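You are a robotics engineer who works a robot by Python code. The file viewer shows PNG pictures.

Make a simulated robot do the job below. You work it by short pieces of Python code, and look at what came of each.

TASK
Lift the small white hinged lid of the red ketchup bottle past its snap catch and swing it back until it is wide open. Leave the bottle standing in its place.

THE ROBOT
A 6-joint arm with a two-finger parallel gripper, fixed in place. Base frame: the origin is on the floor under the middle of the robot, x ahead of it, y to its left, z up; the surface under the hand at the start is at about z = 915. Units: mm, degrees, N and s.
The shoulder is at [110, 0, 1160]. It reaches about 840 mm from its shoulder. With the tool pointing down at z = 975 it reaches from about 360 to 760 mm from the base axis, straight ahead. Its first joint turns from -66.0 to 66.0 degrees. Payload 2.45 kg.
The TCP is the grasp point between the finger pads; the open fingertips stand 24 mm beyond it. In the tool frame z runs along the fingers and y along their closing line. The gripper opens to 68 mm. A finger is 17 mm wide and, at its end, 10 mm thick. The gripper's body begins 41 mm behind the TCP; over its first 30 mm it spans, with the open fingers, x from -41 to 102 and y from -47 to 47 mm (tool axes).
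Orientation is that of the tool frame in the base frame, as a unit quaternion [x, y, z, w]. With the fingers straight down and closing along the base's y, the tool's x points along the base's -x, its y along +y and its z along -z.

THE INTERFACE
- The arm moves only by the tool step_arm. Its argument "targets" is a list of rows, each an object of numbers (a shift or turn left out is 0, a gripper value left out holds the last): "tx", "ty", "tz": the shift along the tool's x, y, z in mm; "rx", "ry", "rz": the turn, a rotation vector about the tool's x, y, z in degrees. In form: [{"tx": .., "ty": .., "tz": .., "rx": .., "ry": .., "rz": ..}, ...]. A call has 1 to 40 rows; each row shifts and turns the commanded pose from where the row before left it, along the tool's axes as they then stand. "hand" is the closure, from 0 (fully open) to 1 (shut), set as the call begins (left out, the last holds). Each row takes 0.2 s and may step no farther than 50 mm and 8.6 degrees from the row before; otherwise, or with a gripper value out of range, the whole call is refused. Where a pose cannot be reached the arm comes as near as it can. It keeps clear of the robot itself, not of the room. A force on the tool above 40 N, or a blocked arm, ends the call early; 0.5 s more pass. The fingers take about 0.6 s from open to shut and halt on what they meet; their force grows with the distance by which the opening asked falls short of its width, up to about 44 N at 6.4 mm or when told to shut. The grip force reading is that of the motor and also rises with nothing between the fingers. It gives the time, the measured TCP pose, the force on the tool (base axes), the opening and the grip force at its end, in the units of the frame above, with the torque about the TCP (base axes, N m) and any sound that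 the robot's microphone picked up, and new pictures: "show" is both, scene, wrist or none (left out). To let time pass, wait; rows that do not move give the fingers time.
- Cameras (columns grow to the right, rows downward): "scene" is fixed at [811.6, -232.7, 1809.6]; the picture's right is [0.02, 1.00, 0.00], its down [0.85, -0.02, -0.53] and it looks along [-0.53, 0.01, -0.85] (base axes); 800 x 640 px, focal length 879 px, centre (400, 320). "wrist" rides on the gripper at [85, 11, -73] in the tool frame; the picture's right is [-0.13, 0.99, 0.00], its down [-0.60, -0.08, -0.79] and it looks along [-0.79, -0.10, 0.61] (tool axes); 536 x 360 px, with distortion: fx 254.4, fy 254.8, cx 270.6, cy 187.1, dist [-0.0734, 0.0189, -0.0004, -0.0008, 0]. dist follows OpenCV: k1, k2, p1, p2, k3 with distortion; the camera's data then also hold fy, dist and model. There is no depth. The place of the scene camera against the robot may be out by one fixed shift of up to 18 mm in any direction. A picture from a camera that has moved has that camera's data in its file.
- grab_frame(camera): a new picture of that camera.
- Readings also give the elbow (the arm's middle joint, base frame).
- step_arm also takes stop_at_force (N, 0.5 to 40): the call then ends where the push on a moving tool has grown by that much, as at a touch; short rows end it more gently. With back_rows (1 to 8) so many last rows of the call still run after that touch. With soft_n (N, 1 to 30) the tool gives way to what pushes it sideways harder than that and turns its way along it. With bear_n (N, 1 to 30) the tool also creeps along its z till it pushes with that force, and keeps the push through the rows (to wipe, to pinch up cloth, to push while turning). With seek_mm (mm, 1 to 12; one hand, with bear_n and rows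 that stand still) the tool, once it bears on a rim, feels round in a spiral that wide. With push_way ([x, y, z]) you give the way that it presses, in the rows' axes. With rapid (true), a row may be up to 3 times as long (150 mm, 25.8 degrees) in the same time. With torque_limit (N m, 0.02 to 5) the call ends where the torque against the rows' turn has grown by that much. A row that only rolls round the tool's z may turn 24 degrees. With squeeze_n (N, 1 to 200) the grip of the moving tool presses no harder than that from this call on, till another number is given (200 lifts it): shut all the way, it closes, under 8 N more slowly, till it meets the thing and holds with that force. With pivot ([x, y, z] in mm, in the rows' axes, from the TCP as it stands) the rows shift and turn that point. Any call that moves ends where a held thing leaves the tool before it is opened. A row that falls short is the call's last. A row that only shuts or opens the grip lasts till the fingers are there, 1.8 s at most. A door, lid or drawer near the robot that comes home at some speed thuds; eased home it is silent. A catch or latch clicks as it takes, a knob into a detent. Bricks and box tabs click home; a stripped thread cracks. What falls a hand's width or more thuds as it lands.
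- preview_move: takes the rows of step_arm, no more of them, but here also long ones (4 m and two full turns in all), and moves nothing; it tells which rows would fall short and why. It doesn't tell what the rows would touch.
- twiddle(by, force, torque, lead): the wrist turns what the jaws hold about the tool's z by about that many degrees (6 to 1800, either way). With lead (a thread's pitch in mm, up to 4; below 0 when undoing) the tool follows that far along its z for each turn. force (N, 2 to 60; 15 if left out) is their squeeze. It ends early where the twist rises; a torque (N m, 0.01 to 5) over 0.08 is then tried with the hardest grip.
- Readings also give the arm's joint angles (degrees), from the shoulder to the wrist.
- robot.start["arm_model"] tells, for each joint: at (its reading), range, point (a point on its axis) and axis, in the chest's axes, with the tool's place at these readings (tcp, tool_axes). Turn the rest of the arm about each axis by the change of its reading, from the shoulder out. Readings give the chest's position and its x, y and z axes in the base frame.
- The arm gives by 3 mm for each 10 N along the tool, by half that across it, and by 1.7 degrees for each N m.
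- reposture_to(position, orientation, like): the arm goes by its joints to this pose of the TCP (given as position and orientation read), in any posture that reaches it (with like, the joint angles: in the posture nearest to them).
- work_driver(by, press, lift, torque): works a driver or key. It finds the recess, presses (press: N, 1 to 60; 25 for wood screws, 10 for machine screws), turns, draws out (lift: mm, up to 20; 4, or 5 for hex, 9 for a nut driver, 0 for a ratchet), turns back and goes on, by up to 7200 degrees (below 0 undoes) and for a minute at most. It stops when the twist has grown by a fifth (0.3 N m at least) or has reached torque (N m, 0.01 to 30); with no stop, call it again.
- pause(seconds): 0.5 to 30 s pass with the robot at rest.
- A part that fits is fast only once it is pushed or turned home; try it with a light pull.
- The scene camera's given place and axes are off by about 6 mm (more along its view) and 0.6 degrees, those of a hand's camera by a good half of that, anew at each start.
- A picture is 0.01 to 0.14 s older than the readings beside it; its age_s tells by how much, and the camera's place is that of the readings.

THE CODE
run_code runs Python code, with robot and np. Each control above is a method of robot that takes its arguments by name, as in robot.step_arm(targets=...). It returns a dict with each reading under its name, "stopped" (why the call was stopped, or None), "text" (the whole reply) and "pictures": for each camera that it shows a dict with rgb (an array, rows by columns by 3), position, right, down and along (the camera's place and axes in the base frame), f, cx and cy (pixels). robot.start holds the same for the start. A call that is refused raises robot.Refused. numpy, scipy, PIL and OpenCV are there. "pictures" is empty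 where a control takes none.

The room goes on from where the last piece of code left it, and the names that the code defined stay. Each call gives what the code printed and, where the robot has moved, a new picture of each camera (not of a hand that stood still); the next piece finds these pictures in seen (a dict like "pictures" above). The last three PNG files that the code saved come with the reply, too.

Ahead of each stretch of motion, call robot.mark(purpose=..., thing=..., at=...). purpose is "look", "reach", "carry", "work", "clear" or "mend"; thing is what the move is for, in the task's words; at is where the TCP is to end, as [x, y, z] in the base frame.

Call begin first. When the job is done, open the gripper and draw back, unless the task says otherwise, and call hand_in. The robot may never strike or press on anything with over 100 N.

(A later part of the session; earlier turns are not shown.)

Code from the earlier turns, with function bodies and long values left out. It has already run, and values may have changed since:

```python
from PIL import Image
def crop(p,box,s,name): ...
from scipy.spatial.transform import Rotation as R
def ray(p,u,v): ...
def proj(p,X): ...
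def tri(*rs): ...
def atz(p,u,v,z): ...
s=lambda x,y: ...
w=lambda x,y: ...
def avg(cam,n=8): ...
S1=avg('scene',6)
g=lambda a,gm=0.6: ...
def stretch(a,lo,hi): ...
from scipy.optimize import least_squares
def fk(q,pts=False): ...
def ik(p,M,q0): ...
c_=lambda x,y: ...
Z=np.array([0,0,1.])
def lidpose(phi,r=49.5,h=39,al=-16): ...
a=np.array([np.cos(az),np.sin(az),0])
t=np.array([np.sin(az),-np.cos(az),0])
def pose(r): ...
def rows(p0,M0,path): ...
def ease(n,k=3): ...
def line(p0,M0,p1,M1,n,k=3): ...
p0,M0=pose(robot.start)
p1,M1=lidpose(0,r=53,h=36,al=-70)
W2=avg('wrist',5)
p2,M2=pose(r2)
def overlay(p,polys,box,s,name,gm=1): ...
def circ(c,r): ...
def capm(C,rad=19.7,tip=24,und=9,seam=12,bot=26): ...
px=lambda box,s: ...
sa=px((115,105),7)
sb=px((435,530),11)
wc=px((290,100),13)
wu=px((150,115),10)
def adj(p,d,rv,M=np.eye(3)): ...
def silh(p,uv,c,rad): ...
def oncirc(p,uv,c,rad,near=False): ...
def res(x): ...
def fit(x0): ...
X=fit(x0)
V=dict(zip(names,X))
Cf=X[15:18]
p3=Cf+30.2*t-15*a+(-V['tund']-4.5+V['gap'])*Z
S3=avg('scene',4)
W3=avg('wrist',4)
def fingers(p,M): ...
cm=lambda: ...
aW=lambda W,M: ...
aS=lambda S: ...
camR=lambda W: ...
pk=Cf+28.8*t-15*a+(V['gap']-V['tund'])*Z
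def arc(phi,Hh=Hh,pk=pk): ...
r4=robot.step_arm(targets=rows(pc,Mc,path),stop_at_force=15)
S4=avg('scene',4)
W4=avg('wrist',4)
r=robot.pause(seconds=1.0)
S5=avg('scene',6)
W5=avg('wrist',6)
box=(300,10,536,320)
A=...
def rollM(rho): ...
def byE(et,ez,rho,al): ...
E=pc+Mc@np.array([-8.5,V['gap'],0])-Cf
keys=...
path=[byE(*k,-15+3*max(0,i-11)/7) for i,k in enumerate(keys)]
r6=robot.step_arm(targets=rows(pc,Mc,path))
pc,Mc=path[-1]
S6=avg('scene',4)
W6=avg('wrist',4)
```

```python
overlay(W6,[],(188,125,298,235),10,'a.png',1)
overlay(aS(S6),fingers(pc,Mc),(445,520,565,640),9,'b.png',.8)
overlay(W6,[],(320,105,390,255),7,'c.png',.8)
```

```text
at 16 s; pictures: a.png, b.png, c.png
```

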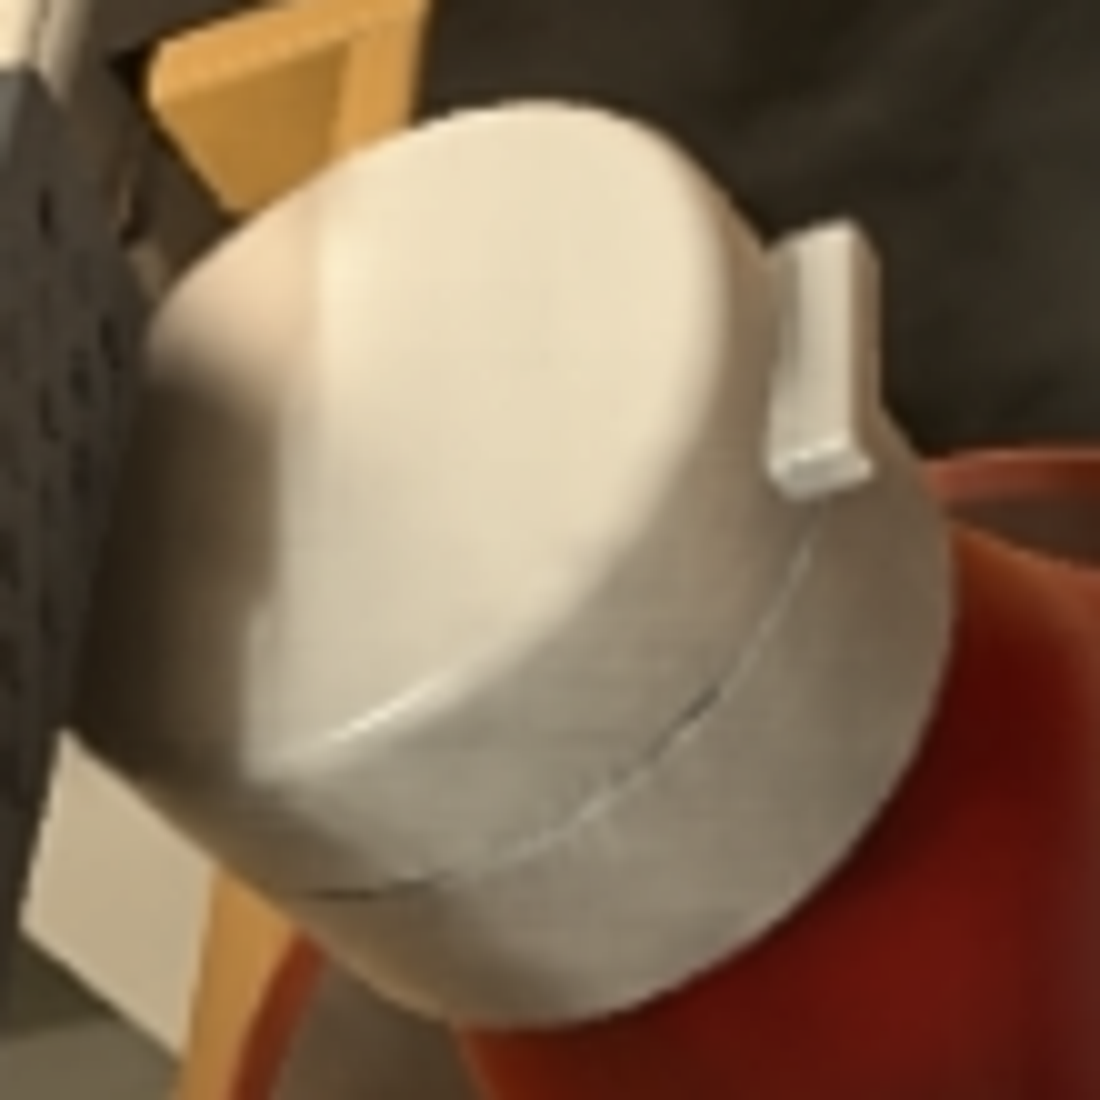

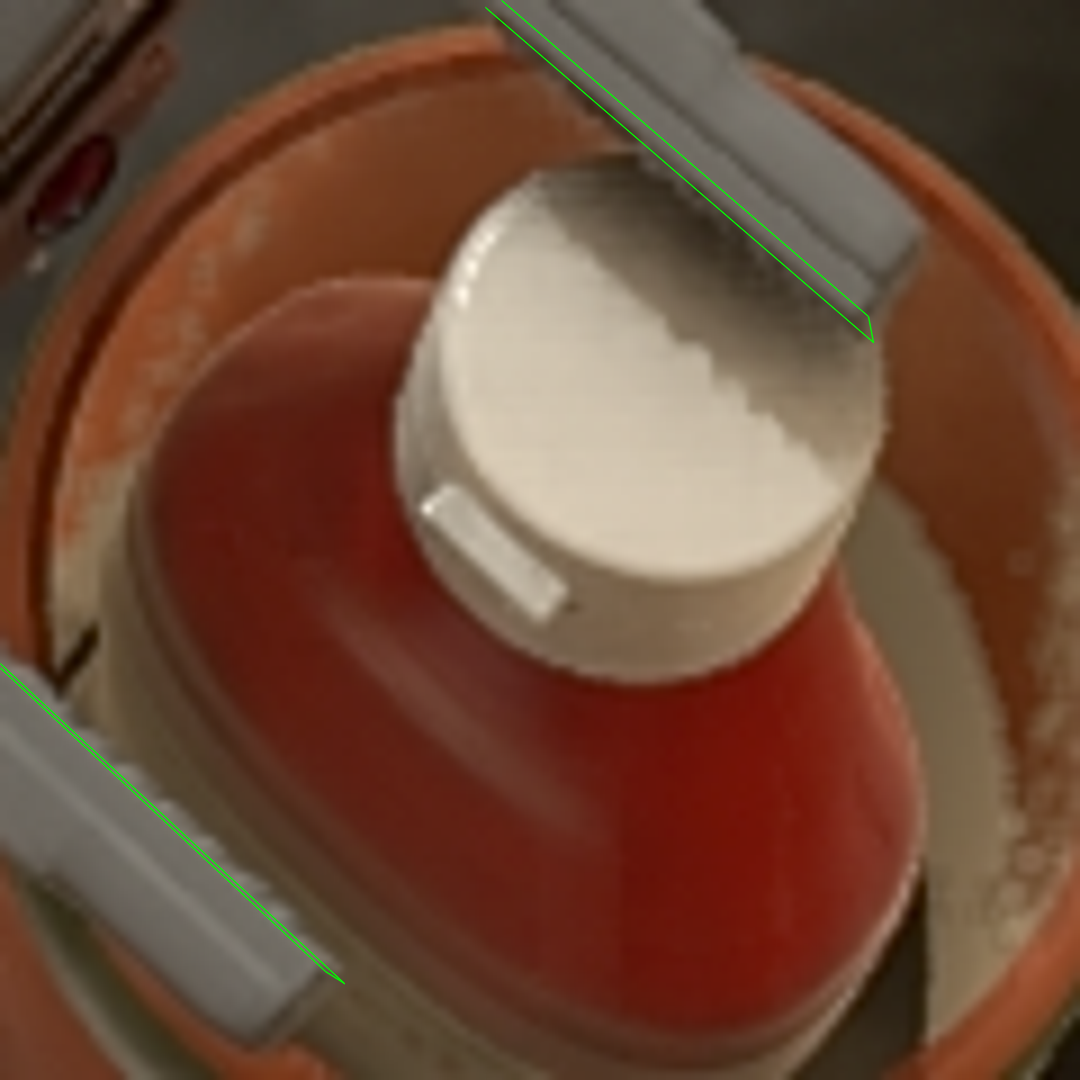

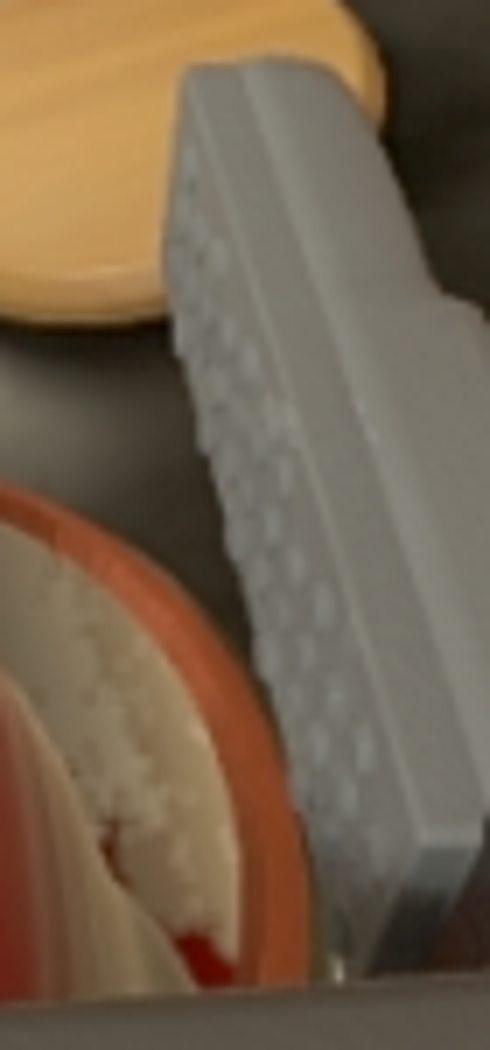

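```python
Rc0=R.from_rotvec([-38.88,-44.35,89.77],degrees=True).as_matrix()
def wcam(W,p,M,d,rv):
    q=dict(W);Rm=M@R.from_rotvec(rv,degrees=True).as_matrix()@Rc0
    q['position']=p+M@(np.array([85,11,-73.])+d);q['right'],q['down'],q['along']=Rm.T;return q
B0=np.stack([t,a,Z],1)
def circres(p,uvs,c,B,rad,near=False):
    th=np.linspace(0,2*np.pi,721);Xc=c+rad*(np.outer(np.cos(th),B[:,0])+np.outer(np.sin(th),B[:,1]));U=proj(p,Xc);o=[]
    for uv in uvs:
        D=np.linalg.norm(U-uv,axis=1)[:-1]
        if near: D=D+1e3*(((Xc-c)@(p['position']-c))[:-1]<0)
        i=D.argmin();tg=U[i+1]-U[i];tg/=np.linalg.norm(tg);e=uv-U[i];o.append(e[0]*tg[1]-e[1]*tg[0])
    return np.array(o)
w3=px((300,105),9);w6=px((188,125),10);s6=px((445,520),9);s3=px((460,520),9)
p3c=Cf+30.1*t-16*a+22.4*Z;p6c,M6c=pc.copy(),Mc.copy();p2c=p3c-(p3-p2)
spec=dict(sd=X[0:3],sr=X[3:6],wd=[0,0,0],wr=[0,0,0],fg=[35.3,8.5,24],c=Cf,az=[0],sh=[20.1,23.4,6.7,5.4,7.9,10.2,24.1],e2=[0,0,0],e3=[0,0,0],e6=[0,0,0],c6=Cf,r6=[0,-6,0])
def unpack(x):
    o={};i=0
    for k,v in spec.items(): o[k]=x[i:i+len(v)];i+=len(v)
    return o
def res2(x):
    v=unpack(x);o=[];S=adj(S1,v['sd'],v['sr']);gap,hw,tz=v['fg'];rad,tip,tw,ttop,tund,seam,bot=v['sh']
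    P2,P3,P6=p2c+v['e2'],p3c+v['e3'],p6c+v['e6']
    Wb,Wc,Wd=wcam(W2,P2,M1,v['wd'],v['wr']),wcam(W3,P3,M1,v['wd'],v['wr']),wcam(W6,P6,M6c,v['wd'],v['wr'])
    B=B0@R.from_rotvec([0,0,v['az'][0]],degrees=True).as_matrix();B6=B0@R.from_rotvec(v['r6'],degrees=True).as_matrix();c,c6=v['c'],v['c6']
    F=lambda p,M,sx,sy:p+M@np.array([sx*hw,sy*gap,tz]);T=lambda sg,dz,c=c,B=B:c+B@np.array([tip,sg*tw,-dz])
    def pt(p,X,uv,sg=.4): o.extend((proj(p,X)[0]-uv)/sg)
    pt(S,F(p0,M0,-1,-1),sa(271,362),2.5);pt(S,F(p0,M0,-1,1),sa(892,348),2.5)
    o.append(((proj(S,F(p0,M0,-1,1))-proj(S,F(p0,M0,-1,-1)))[0,0]-(892-271)/7)/.4)
    pt(S,F(P2,M1,1,1),sb(160,560));pt(S,F(P2,M1,-1,1),sb(314,388));pt(S,F(P3,M1,1,1),s3(297,798));pt(S,F(P3,M1,-1,1),s3(425,655),.7)
    pt(S,F(P6,M6c,1,1),s6(325,968),.6);pt(S,F(P6,M6c,1,-1),s6(864,318),.6)
    pt(Wb,F(P2,M1,1,1),wc(730,192));pt(Wb,F(P2,M1,-1,1),w3(386,350),1.5);pt(Wb,F(P2,M1,1,-1),wu(413,166),.6);pt(Wb,F(P2,M1,-1,-1),w6(150,305),.8)
    pt(S,T(-1,ttop),sb(634,533),.5);pt(S,T(1,ttop),sb(782,660),.5)
    pt(Wb,T(-1,ttop),wc(275,262));pt(Wb,T(-1,tund),wc(330,258));pt(Wb,T(1,ttop),wc(245,80));pt(Wb,T(1,tund),wc(297,76))
    pt(Wc,T(-1,ttop),w3(291,538));pt(Wc,T(-1,tund),w3(342,536));pt(Wc,T(1,ttop),w3(251,353));pt(Wc,T(1,tund),w3(297,351))
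    for q in [(200,155),(590,106),(220,953),(640,926)]: o.append(silh(Wb,wc(*q),c,rad)/.4)
    for q in [(200,388),(360,369),(230,1062),(500,1040)]: o.append(silh(Wc,w3(*q),c,rad)/.4)
    o.extend(circres(Wb,[wc(*q) for q in [(385,340),(402,545),(409,700),(408,830)]],c-seam*Z,B,rad,True)/.4)
    o.extend(circres(Wc,[w3(*q) for q in [(385,640),(397,760),(398,950)]],c-seam*Z,B,rad,True)/.4)
    o.extend(circres(Wb,[wc(*q) for q in [(668,180),(688,270),(716,760),(703,840)]],c-bot*Z,B,rad-.5,True)/.4)
    o.append((proj(Wb,c)[0,0]-wc(155,0)[0])/.6)
    o.extend(circres(S,[sb(*q) for q in [(920,69),(1203,360),(1110,145),(720,140)]],c-1.5*Z,B,rad-.1)/.3)
    o.extend(circres(S,[sb(*q) for q in [(910,718),(616,420),(1100,635)]],c-(bot-1)*Z,B,rad)/.4)
    n=B6[:,2]
    pt(Wd,T(-1,ttop,c6,B6),w6(848,435));pt(Wd,T(-1,tund,c6,B6),w6(877,472));pt(Wd,T(1,ttop,c6,B6),w6(851,219));pt(Wd,T(1,tund,c6,B6),w6(879,258),.7)
    o.extend(circres(Wd,[w6(*q) for q in [(330,896),(430,884),(620,782),(712,697),(810,545)]],c6-seam*n,B6,rad)/.4)
    o.extend(circres(Wd,[w6(*q) for q in [(520,1030),(700,978),(850,835),(940,670),(950,540)]],c6-(bot-.6)*n,B6,rad-.2)/.4)
    o.extend(circres(Wd,[w6(*q) for q in [(240,215),(410,126),(540,99),(165,298)]],c6-.4*n,B6,rad-.8)/.6)
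    pt(S,T(-1,ttop,c6,B6),s6(420,512),.5);pt(S,T(1,ttop,c6,B6),s6(542,622),.5)
    o.extend(circres(S,[s6(*q) for q in [(640,686),(394,440),(800,612),(470,617)]],c6-(bot-1)*n,B6,rad)/.4)
    o.extend(circres(S,[s6(*q) for q in [(887,400),(490,208)]],c6-1.5*n,B6,rad-.1)/.4)
    for k,sg in dict(sd=10,sr=.5,wd=3,wr=.3,e2=.5,e3=.5,e6=.5).items(): o.extend(v[k]/sg)
    o+=[(gap-35)/1.5,(hw-8.5)/.3,(tz-24)/.5]
    return np.array(o)
f=least_squares(res2,np.concatenate([np.array(v,float) for v in spec.values()]));U=unpack(f.x);SD=unpack(np.sqrt(np.diag(np.linalg.inv(f.jac.T@f.jac))))
for k in U: print(k,U[k].round(2),SD[k].round(2))
print(f.fun.round(1));print('c6-c',B0.T@(U['c6']-U['c']))
B6=B0@R.from_rotvec(U['r6'],degrees=True).as_matrix();P6=p6c+U['e6']
print('rear finger lower edge in cap frame',B6.T@(P6+M6c@[-8.5,-35.3,12]-U['c6']))
```

```text
sd [-5.09 -1.59 -4.28] [3.7  4.04 3.07]
sr [-0.42  0.74 -0.02] [0.3  0.32 0.2 ]
wd [-5.2   0.07  4.97] [0.55 0.56 0.72]
wr [-0.2   0.03 -0.1 ] [0.21 0.23 0.2 ]
fg [35.2   8.41 23.89] [0.17 0.13 0.49]
c [ 594.07 -141.44 1126.69] [0.48 0.51 0.49]
az [0.26] [0.47]
sh [20.05 23.27  6.74  5.89  8.41 10.75 24.78] [0.1  0.18 0.09 0.3  0.3  0.3  0.3 ]
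e2 [ 0.23  0.35 -0.03] [0.32 0.34 0.36]
e3 [-0.08 -0.27 -0.03] [0.32 0.35 0.36]
e6 [-0.08  0.01 -0.02] [0.35 0.35 0.49]
c6 [ 594.44 -142.1  1129.01] [0.5  0.53 0.59]
r6 [-0.46 -5.73 -0.43] [0.54 0.5  0.47]
[ 0.4  0.4  0.4  0.3 -0.1 -0.5 -0.9 -0.4 -0.   0.3  0.4 -0.1  0.2  0.3
  0.8  0.6  0.4 -0.   0.3 -0.1 -0.4 -0.2 -0.8  0.2  1.2  0.2 -0.   0.1
  0.7 -0.6  0.2  0.  -0.1 -0.5  0.4  0.   0.1 -0.3  0.3 -0.3 -0.3  0.3
  0.4  0.6 -0.2 -1.3  0.5 -1.1  0.4 -1.   0.3  0.2 -0.5 -0.4  0.   0.1
  0.3  0.4 -0.1 -0.5  0.1  0.6  0.3  0.7 -1.3  0.3  0.9 -1.1 -0.1 -1.
 -0.1 -0.3  0.5  0.6 -0.2  0.   0.   0.2 -0.5 -0.4  0.7  0.2  0.4 -0.2
 -0.9 -1.3 -2.   1.   0.5  0.  -1.5  0.1  0.2  0.1  0.2  0.6 -0.3  0.6
 -0.6  0.5 -0.6 -0.4  0.6  0.7 -0.5 -0.2 -0.4 -0.8  1.5 -0.  -1.7  0.
  1.7 -0.7  0.1 -0.3  0.5  0.7 -0.1 -0.2 -0.5 -0.1 -0.2  0.  -0.   0.1
 -0.3 -0.2]
c6-c [ 0.72580402 -0.21184196  2.32147756]
rear finger lower edge in cap frame [-14.08806929   0.24059901  -0.26545124]
at 16 s; pictures: none, as the robot has not moved
```

```python
C0=U['c']-U['e6'];c6=U['c6']-U['e6'];tilt=5.8
def frame(th): return B0@R.from_rotvec([0,-th,0],degrees=True).as_matrix()
G=np.array([2.45,-12,-.8])
pg=c6+frame(tilt)@G;Mg=rollM(80+tilt);d=B0.T@(pg-pc);print(d)
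path=[(pc+d[0]*u*t+d[1]*u*a+dz*Z,rollM(76+(4+tilt)*w_)) for u,dz,w_ in [(.05,1.2,0),(.25,2,.05),(.5,2,.2),(.75,1.5,.5),(.93,d[2]+.3,.85),(1,d[2],1)]]
for p,M in path: print((frame(tilt).T@(p+M@[-8.5,-35.3,12]-c6)).round(1))
robot.mark(purpose="reach",thing="white hinged lid of the ketchup bottle",at=pg.round(1).tolist())
r=robot.step_arm(targets=rows(pc,Mc,path));print(r['text']);pc,Mc=path[-1]
aS=lambda S:adj(S,U['sd'],U['sr']);aW=lambda W:wcam(W,pc,Mc,U['wd'],U['wr'])
def capB(c,B):
    rad,tip,tw,ttop,tund,seam,bot=U['sh'];ci=lambda dz:[c+B@np.array([rad*np.cos(x),rad*np.sin(x),-dz]) for x in np.linspace(0,2*np.pi,60)]
    return [(ci(k),(0,0,255)) for k in (0,seam,bot)]+[([c+B@np.array([x,y,-ttop]) for x,y in [(19,-tw),(tip,-tw),(tip,tw),(19,tw)]],(255,0,255))]
S7=avg('scene',3);W7=avg('wrist',3)
overlay(aW(W7),capB(c6,frame(tilt))+fingers(pc,Mc),(170,90,390,260),5,'a.png',.8)
overlay(aS(S7),capB(c6,frame(tilt))+fingers(pc,Mc),(425,490,595,640),6,'b.png',.8)
```

```text
[-19.80061593  -0.33917714   1.41700388]
[-15.    0.3   1. ]
[-18.8   0.3   1.9]
[-23.8   0.2   1.5]
[-28.9   0.1  -0.4]
[-32.4   0.   -2. ]
[-33.8  -0.   -3. ]
clock: 17.8
position: [586.9, -153.2, 1127.9]
orientation: [0.663, 0.247, 0.643, -0.295]
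contact_force: [0.1, 0.5, -0.4]
torque: [-0.02, 0.0, -0.05]
width: 68.0
gripper_force: 0.0
joint angles: [38.3, 39.2, 0.0, 104.5, 95.4, 86.1, 40.2]
elbow: [283.6, -136.9, 1387.9]
joints allow a turn about the tool's z of: [130.0, -210.0]
chest position: [110.8, 0.5, 1159.0]
chest axes: [[1.0, 0.0, 0.0], [0.0, 1.0, 0.0], [0.0, 0.0, 1.0]]
at 18 s; pictures: scene, wrist, a.png, b.png
```

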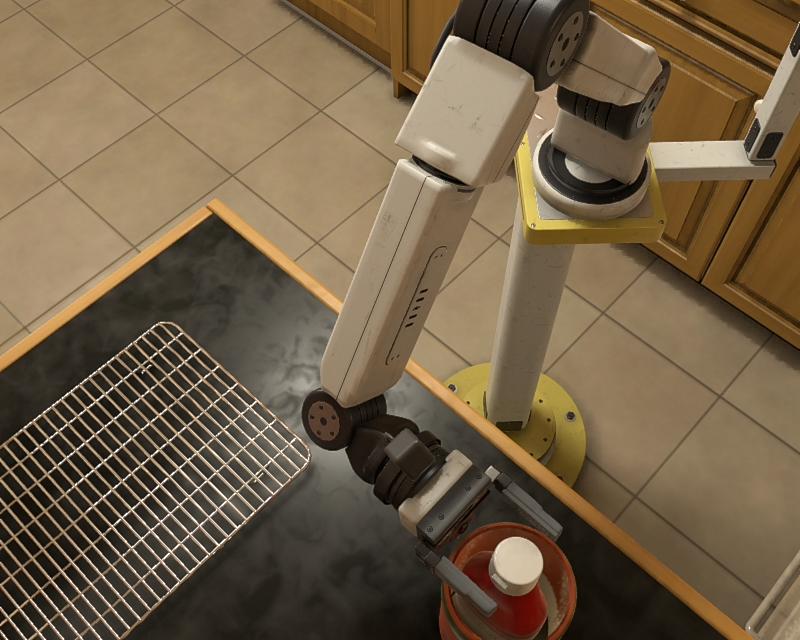

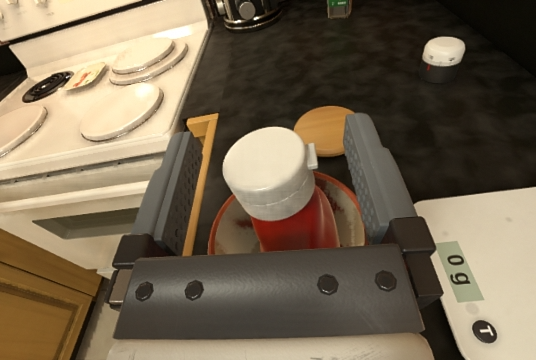

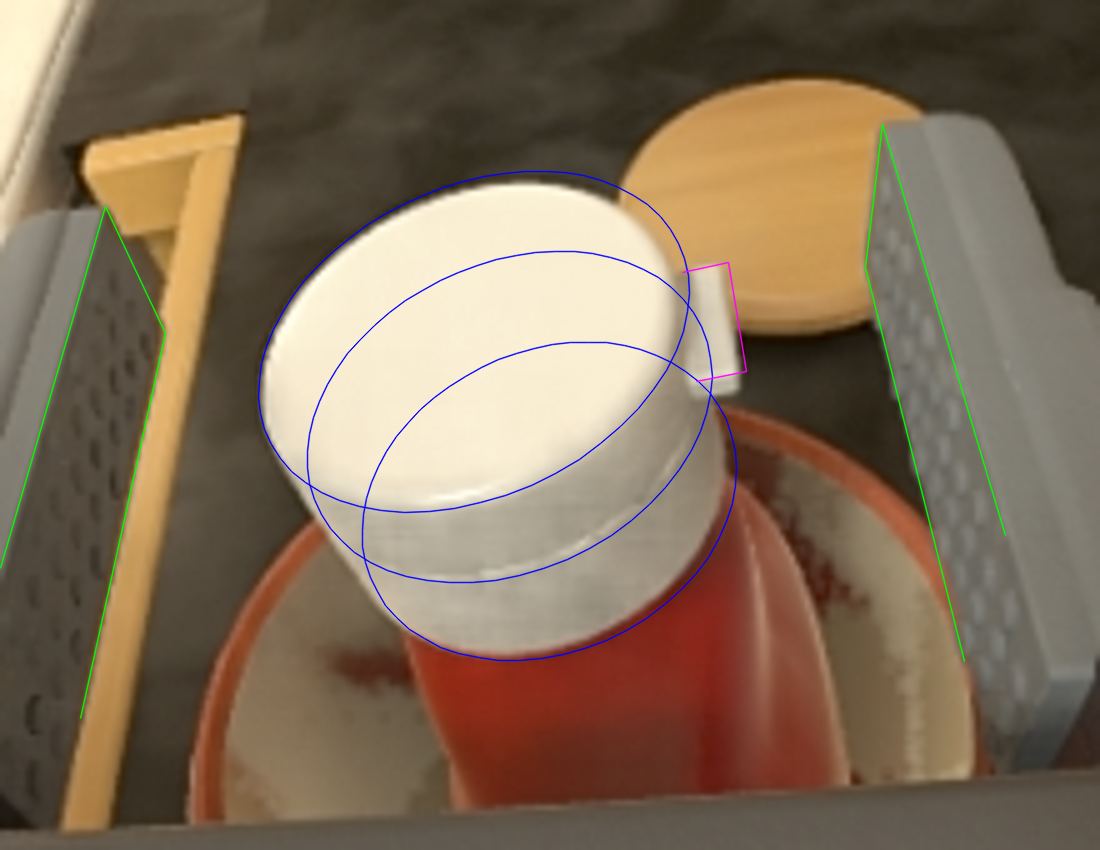

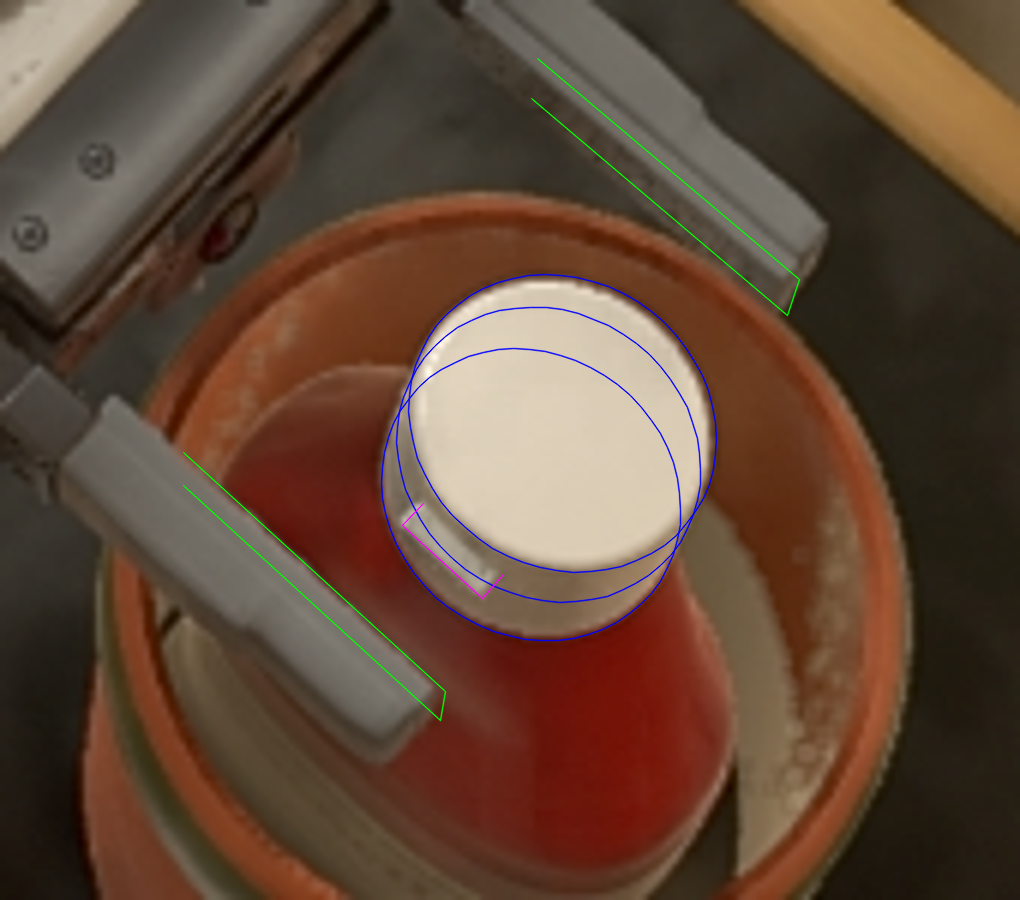

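```python
r=robot.step_arm(targets=[{}],hand=1,squeeze_n=28);print(r['text'])
S8=avg('scene',3);W8=avg('wrist',3)
overlay(aW(W8),capB(c6,frame(tilt)),(170,90,390,260),5,'a.png',.8)
overlay(aS(S8),capB(c6,frame(tilt)),(425,490,595,640),6,'b.png',.8)
```

```text
clock: 19.3
position: [587.0, -153.0, 1128.0]
orientation: [0.663, 0.247, 0.643, -0.294]
contact_force: [0.3, -0.3, -0.8]
mean force: [-0.09, -0.01, 0.24]
torque: [-0.01, -0.01, 0.0]
width: 42.8
gripper_force: 26.4
joint angles: [38.3, 39.2, 0.0, 104.5, 95.4, 86.0, 40.2]
elbow: [283.6, -136.9, 1387.9]
joints allow a turn about the tool's z of: [130.0, -210.0]
chest position: [110.8, 0.5, 1159.0]
chest axes: [[1.0, 0.0, 0.0], [0.0, 1.0, 0.0], [0.0, 0.0, 1.0]]
at 19 s; pictures: scene, wrist, a.png, b.png
```

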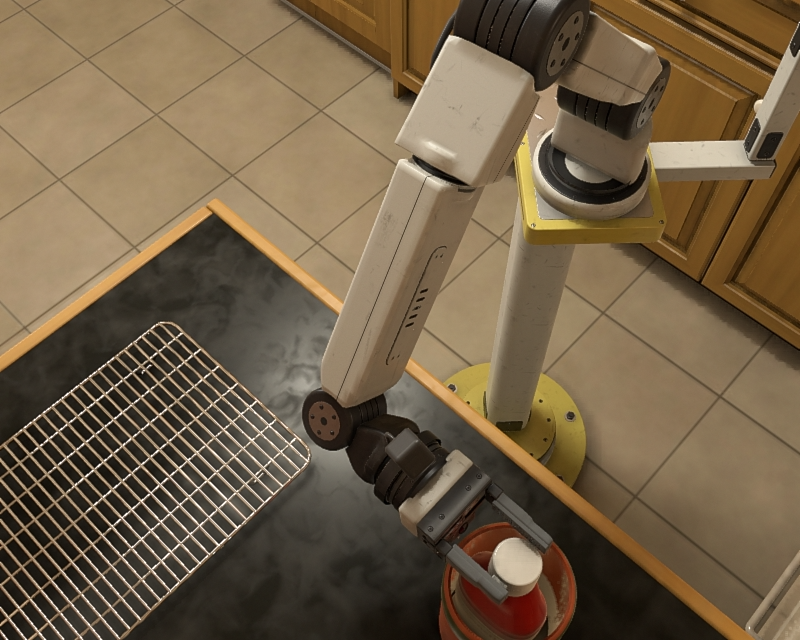

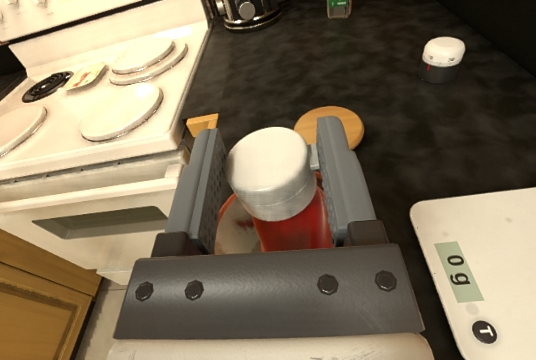

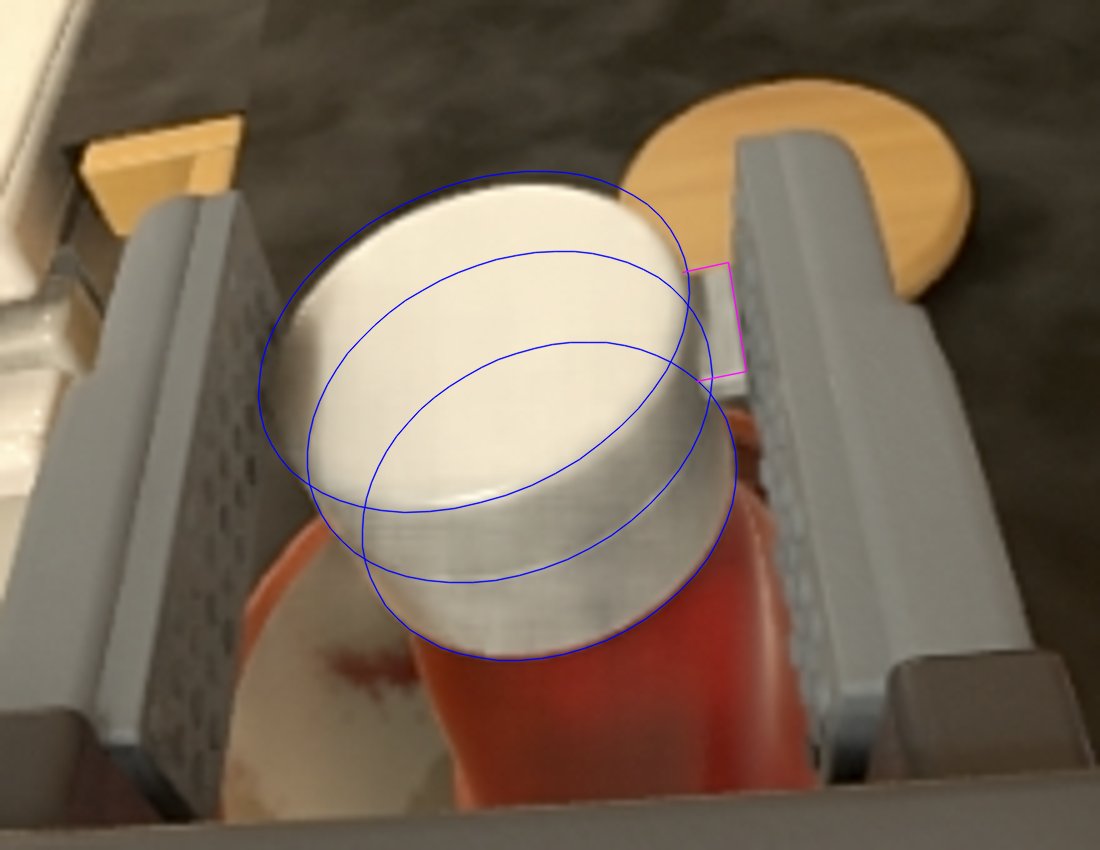

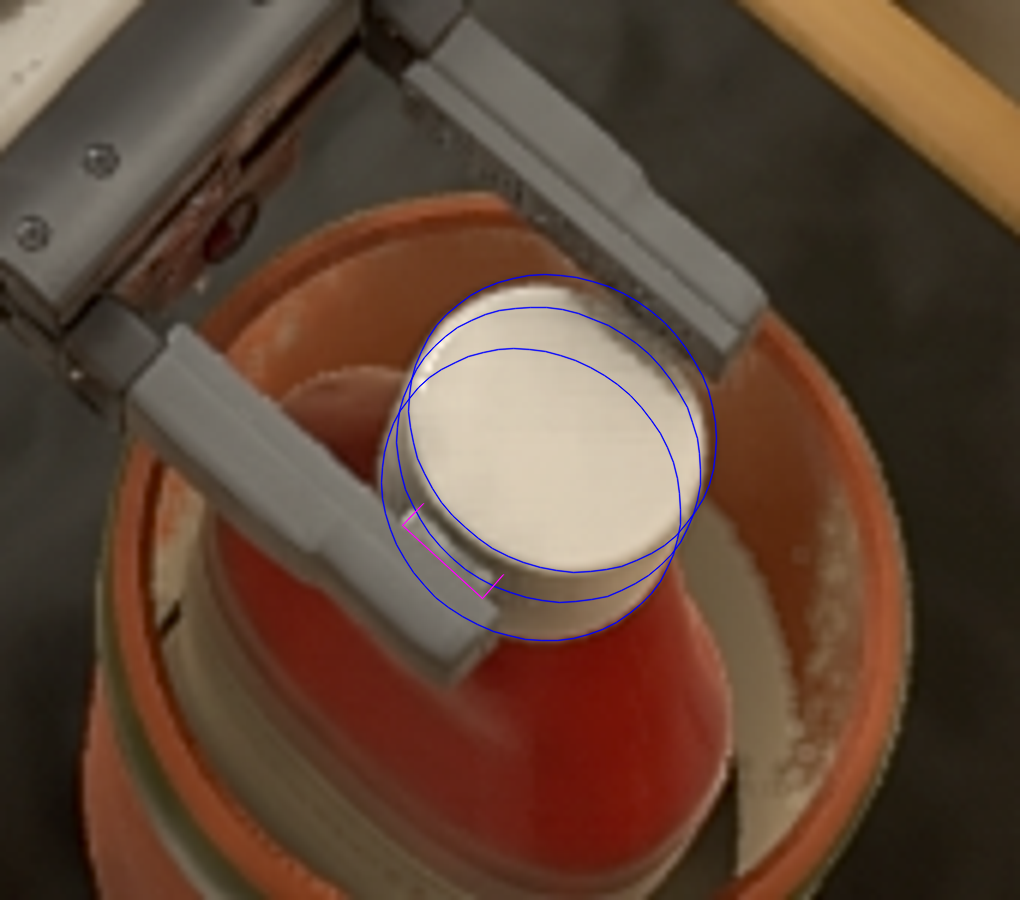

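```python
G=np.array([2.3,-12,-.8]);pu=C0+B0@G;print(B0.T@(pu-pc))
ph=pc+2*Z;pe=pu.copy();pe[2]=ph[2]-1
path=[(pc+1*Z,Mc),(ph,rollM(85.4))]+[(ph+(pe-ph)*u,rollM(85.4-5.2*u)) for u in (.25,.55,.85,1)]+[(pu+dz*Z,rollM(80.2)) for dz in (1.7,.3,-.7,-1.4)]
robot.mark(purpose="mend",thing="ketchup bottle",at=path[-1][0].round(1).tolist())
r=robot.step_arm(targets=rows(pc,Mc,path)+[{},{},{}]);print(r['text']);pc,Mc=path[-1]
S9=avg('scene',3);W9=avg('wrist',3)
overlay(aW(W9),capB(C0,B0),(170,90,390,260),5,'a.png',.8)
box=(425,500,595,640)
def pair(Sa,Sb,name): Image.fromarray(np.hstack([np.array(Image.fromarray(g(S['rgb'],.65)).crop(box).resize((850,700),Image.BICUBIC)) for S in (Sa,Sb)])).save(name)
pair(S1,S9,'b.png')
```

```text
[-0.94410679  0.21184196 -2.57316092]
clock: 22.0
position: [586.4, -153.5, 1126.5]
orientation: [0.674, 0.212, 0.628, -0.327]
contact_force: [-1.8, 0.3, 6.5]
mean force: [-1.59, 0.97, 6.86]
torque: [0.19, 0.11, 0.0]
width: 42.8
gripper_force: 25.3
joint angles: [38.3, 39.3, 0.0, 104.5, 95.4, 86.2, 46.0]
elbow: [283.6, -136.9, 1387.9]
joints allow a turn about the tool's z of: [120.0, -210.0]
chest position: [110.7, 0.5, 1159.0]
chest axes: [[1.0, 0.0, 0.0001], [0.0, 1.0, 0.0], [-0.0001, 0.0, 1.0]]
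at 22 s; pictures: scene, wrist, a.png, b.png
```

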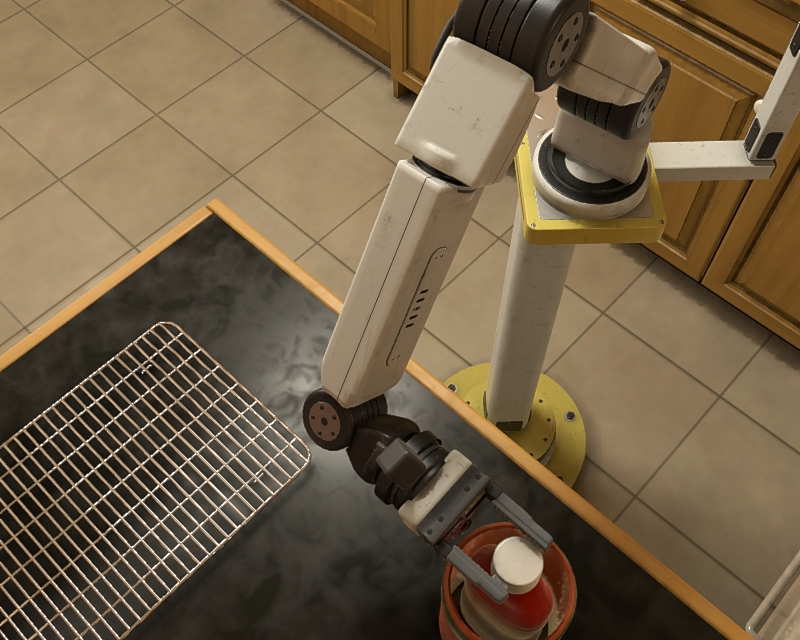

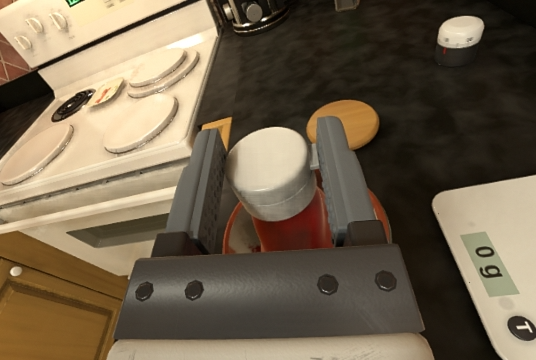

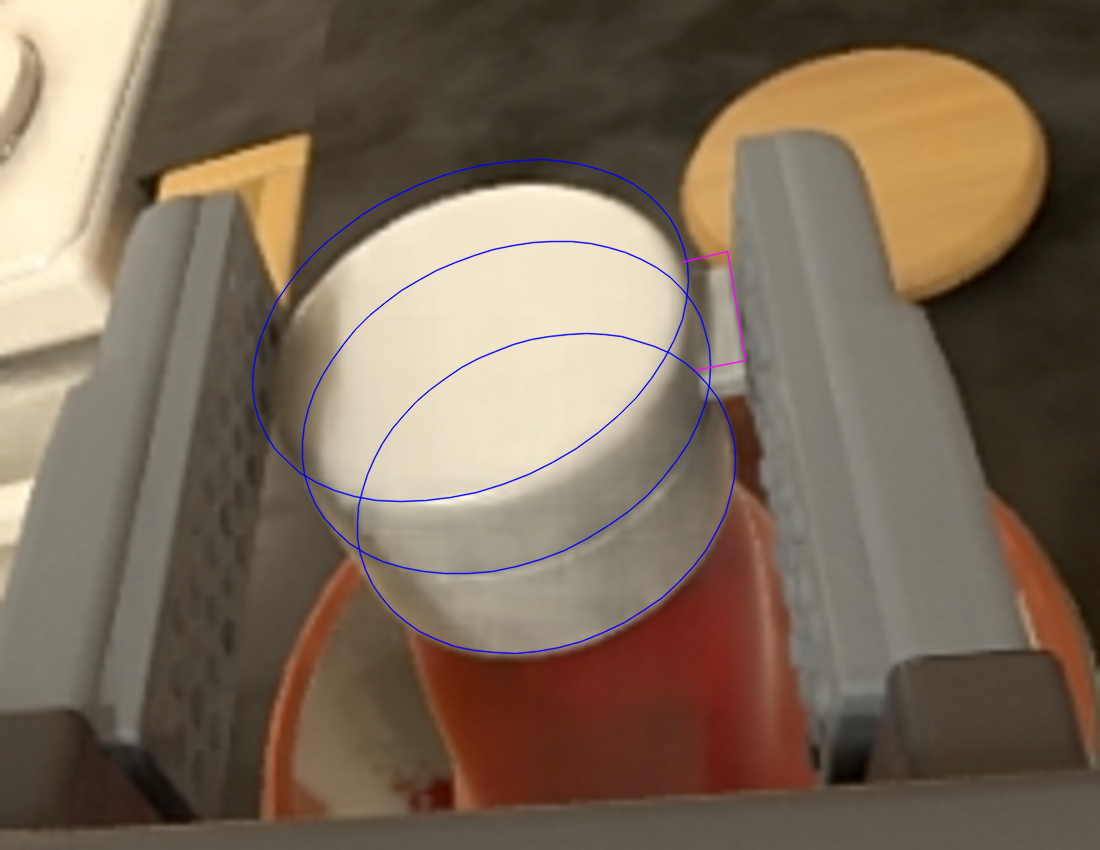

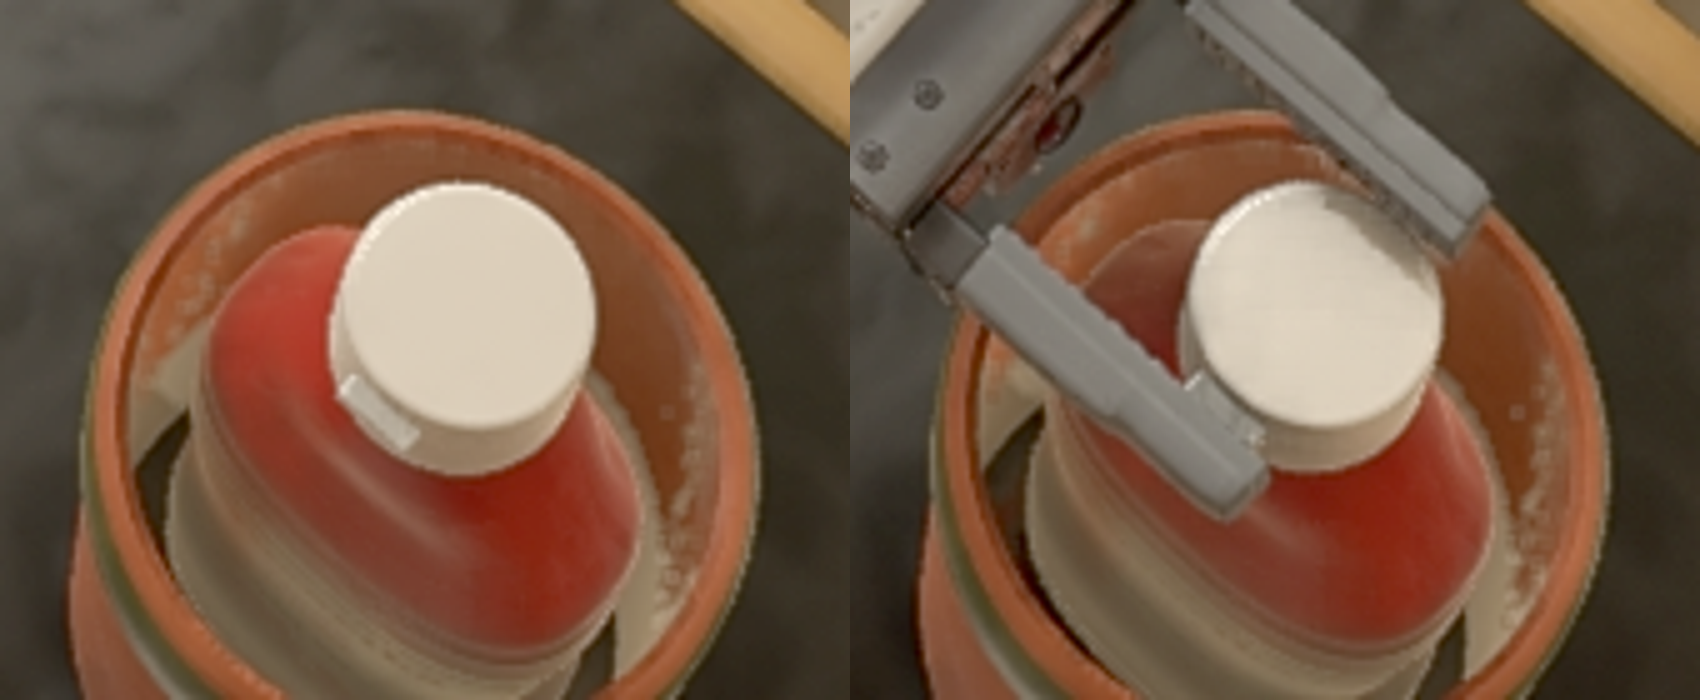

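```python
Hc=C0-20.5*t+(-10.75-1.4)*Z
def rot_about(Hc,p,M,phi):
    Rm=R.from_rotvec(np.cross(t,Z)*np.radians(phi)).as_matrix();return Hc+Rm@(p-Hc),Rm@M
pA,MA=pc.copy(),Mc.copy()
path=[rot_about(Hc,pA,MA,f) for f in (1.5,3.5,6,9,13,17,20)]
robot.mark(purpose="work",thing="white hinged lid of the ketchup bottle",at=path[-1][0].round(1).tolist())
r=robot.step_arm(targets=rows(pc,Mc,path)+[{},{}]);print(r['text']);pc,Mc=path[-1]
S10=avg('scene',3);W10=avg('wrist',3)
overlay(aW(W10),capB(C0-1.2*Z,B0)[1:3],(170,90,390,260),5,'a.png',.8)
pair(S9,S10,'b.png')
```

```text
clock: 23.9
position: [584.2, -147.8, 1133.6]
orientation: [0.626, 0.326, 0.675, -0.212]
contact_force: [-2.1, 0.0, 6.3]
mean force: [-1.79, 0.23, 6.61]
torque: [0.15, 0.08, 0.05]
width: 42.8
gripper_force: 25.8
joint angles: [38.1, 37.8, 0.0, 105.8, 95.6, 86.0, 26.1]
elbow: [283.0, -131.1, 1394.0]
joints allow a turn about the tool's z of: [140.0, -190.0]
chest position: [110.7, 0.5, 1159.0]
chest axes: [[1.0, 0.0, 0.0001], [0.0, 1.0, 0.0], [-0.0001, 0.0, 1.0]]
at 24 s; pictures: scene, wrist, a.png, b.png
```

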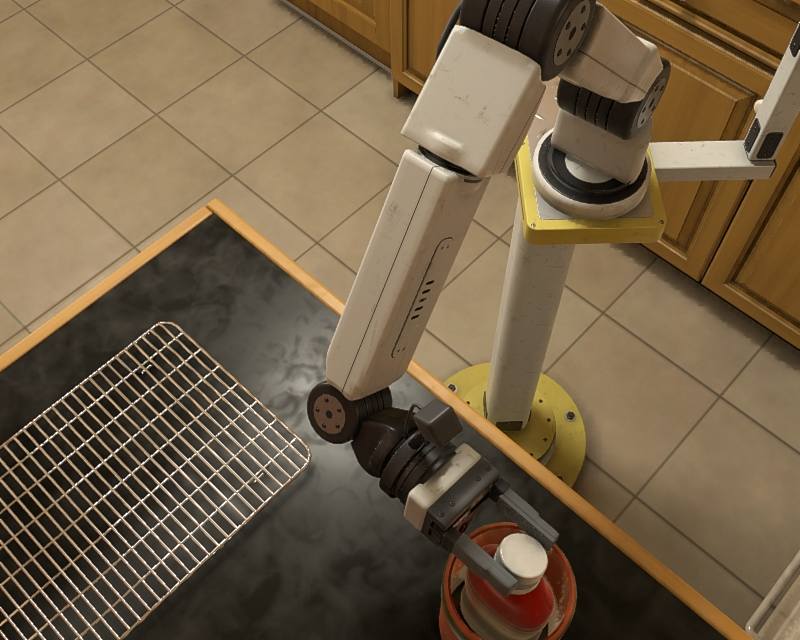

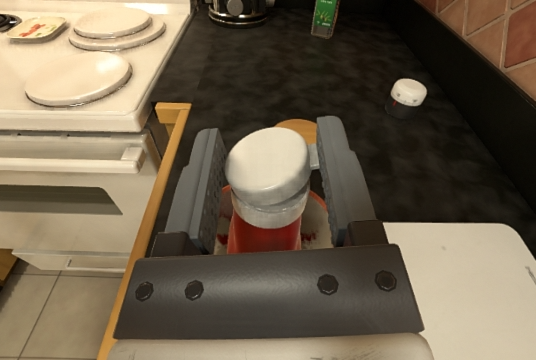

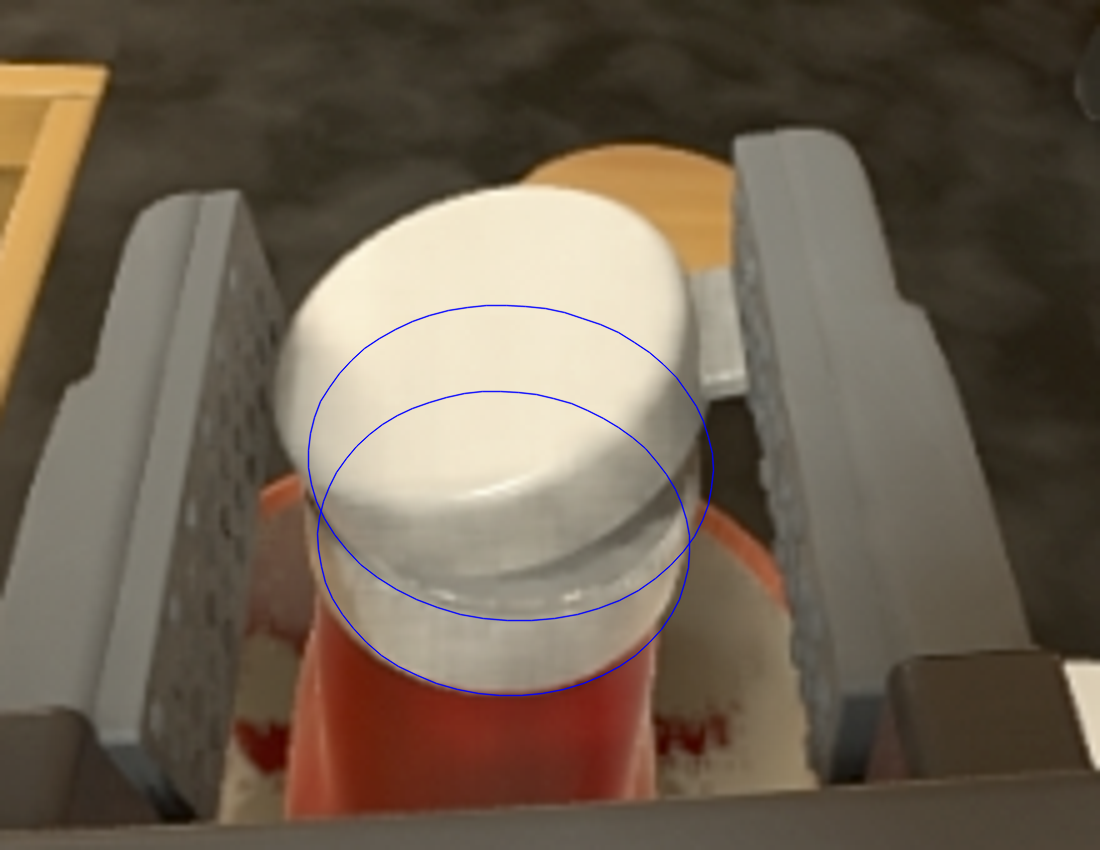

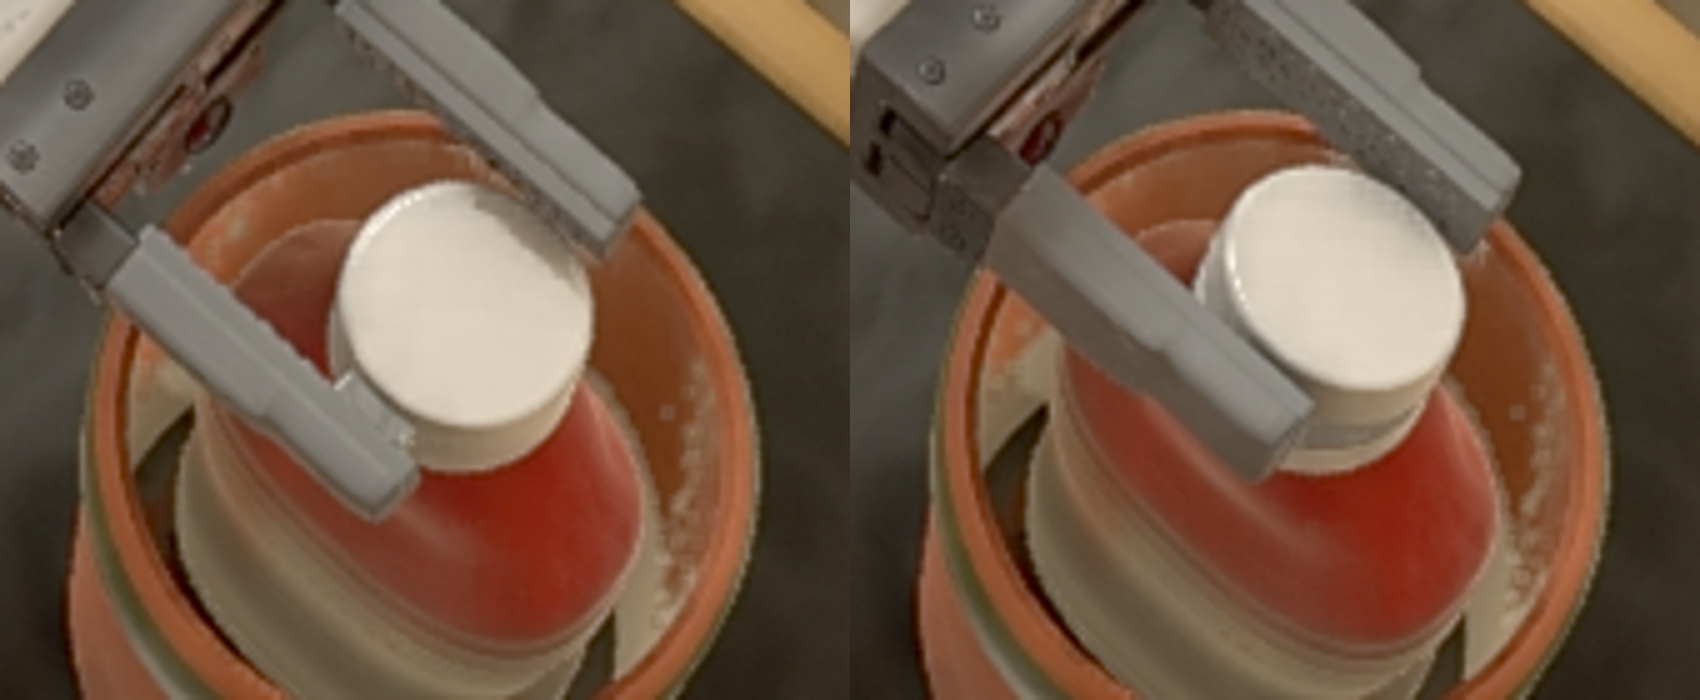

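```python
phis=20+90*ease(14,2)
path=[]
for f in phis:
    p,M=rot_about(Hc,pA,MA,f);path.append((p+0.8*min(1,(f-20)/40)*Z,M))
robot.mark(purpose="work",thing="white hinged lid of the ketchup bottle",at=path[-1][0].round(1).tolist())
rw=rows(pc,Mc,path);pv=robot.preview_move(targets=rw)['text'];print(pv)
if 'every row' in pv:
    r=robot.step_arm(targets=rw+[{},{}],torque_limit=0.25);print(r['text']);pc,Mc=path[-1];print(pc,R.from_matrix(Mc).as_quat())
    S11=avg('scene',3);W11=avg('wrist',3)
    overlay(aW(W11),capB(C0-.6*Z,B0)[1:3],(150,90,370,260),5,'a.png',.8)
    pair(S9,S11,'b.png')
```

```text
every row is in reach
clock: 27.2
position: [559.8, -124.0, 1135.6]
orientation: [0.207, 0.679, 0.622, 0.33]
contact_force: [-2.2, 0.9, 10.6]
mean force: [-2.74, 0.56, 10.06]
torque: [-0.38, 0.15, -0.06]
width: 42.8
gripper_force: 26.3
joint angles: [37.6, 33.3, 0.0, 113.6, 95.9, 85.7, -68.0]
elbow: [264.8, -120.7, 1406.9]
joints allow a turn about the tool's z of: [240.0, -100.0]
chest position: [110.6, 0.6, 1159.0]
chest axes: [[1.0, 0.0, 0.0002], [0.0, 1.0, -0.0001], [-0.0002, 0.0001, 1.0]]
[ 559.05025861 -123.31622677 1133.38499065] [0.21145377 0.67474981 0.62664056 0.32759977]
at 27 s; pictures: scene, wrist, a.png, b.png
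```

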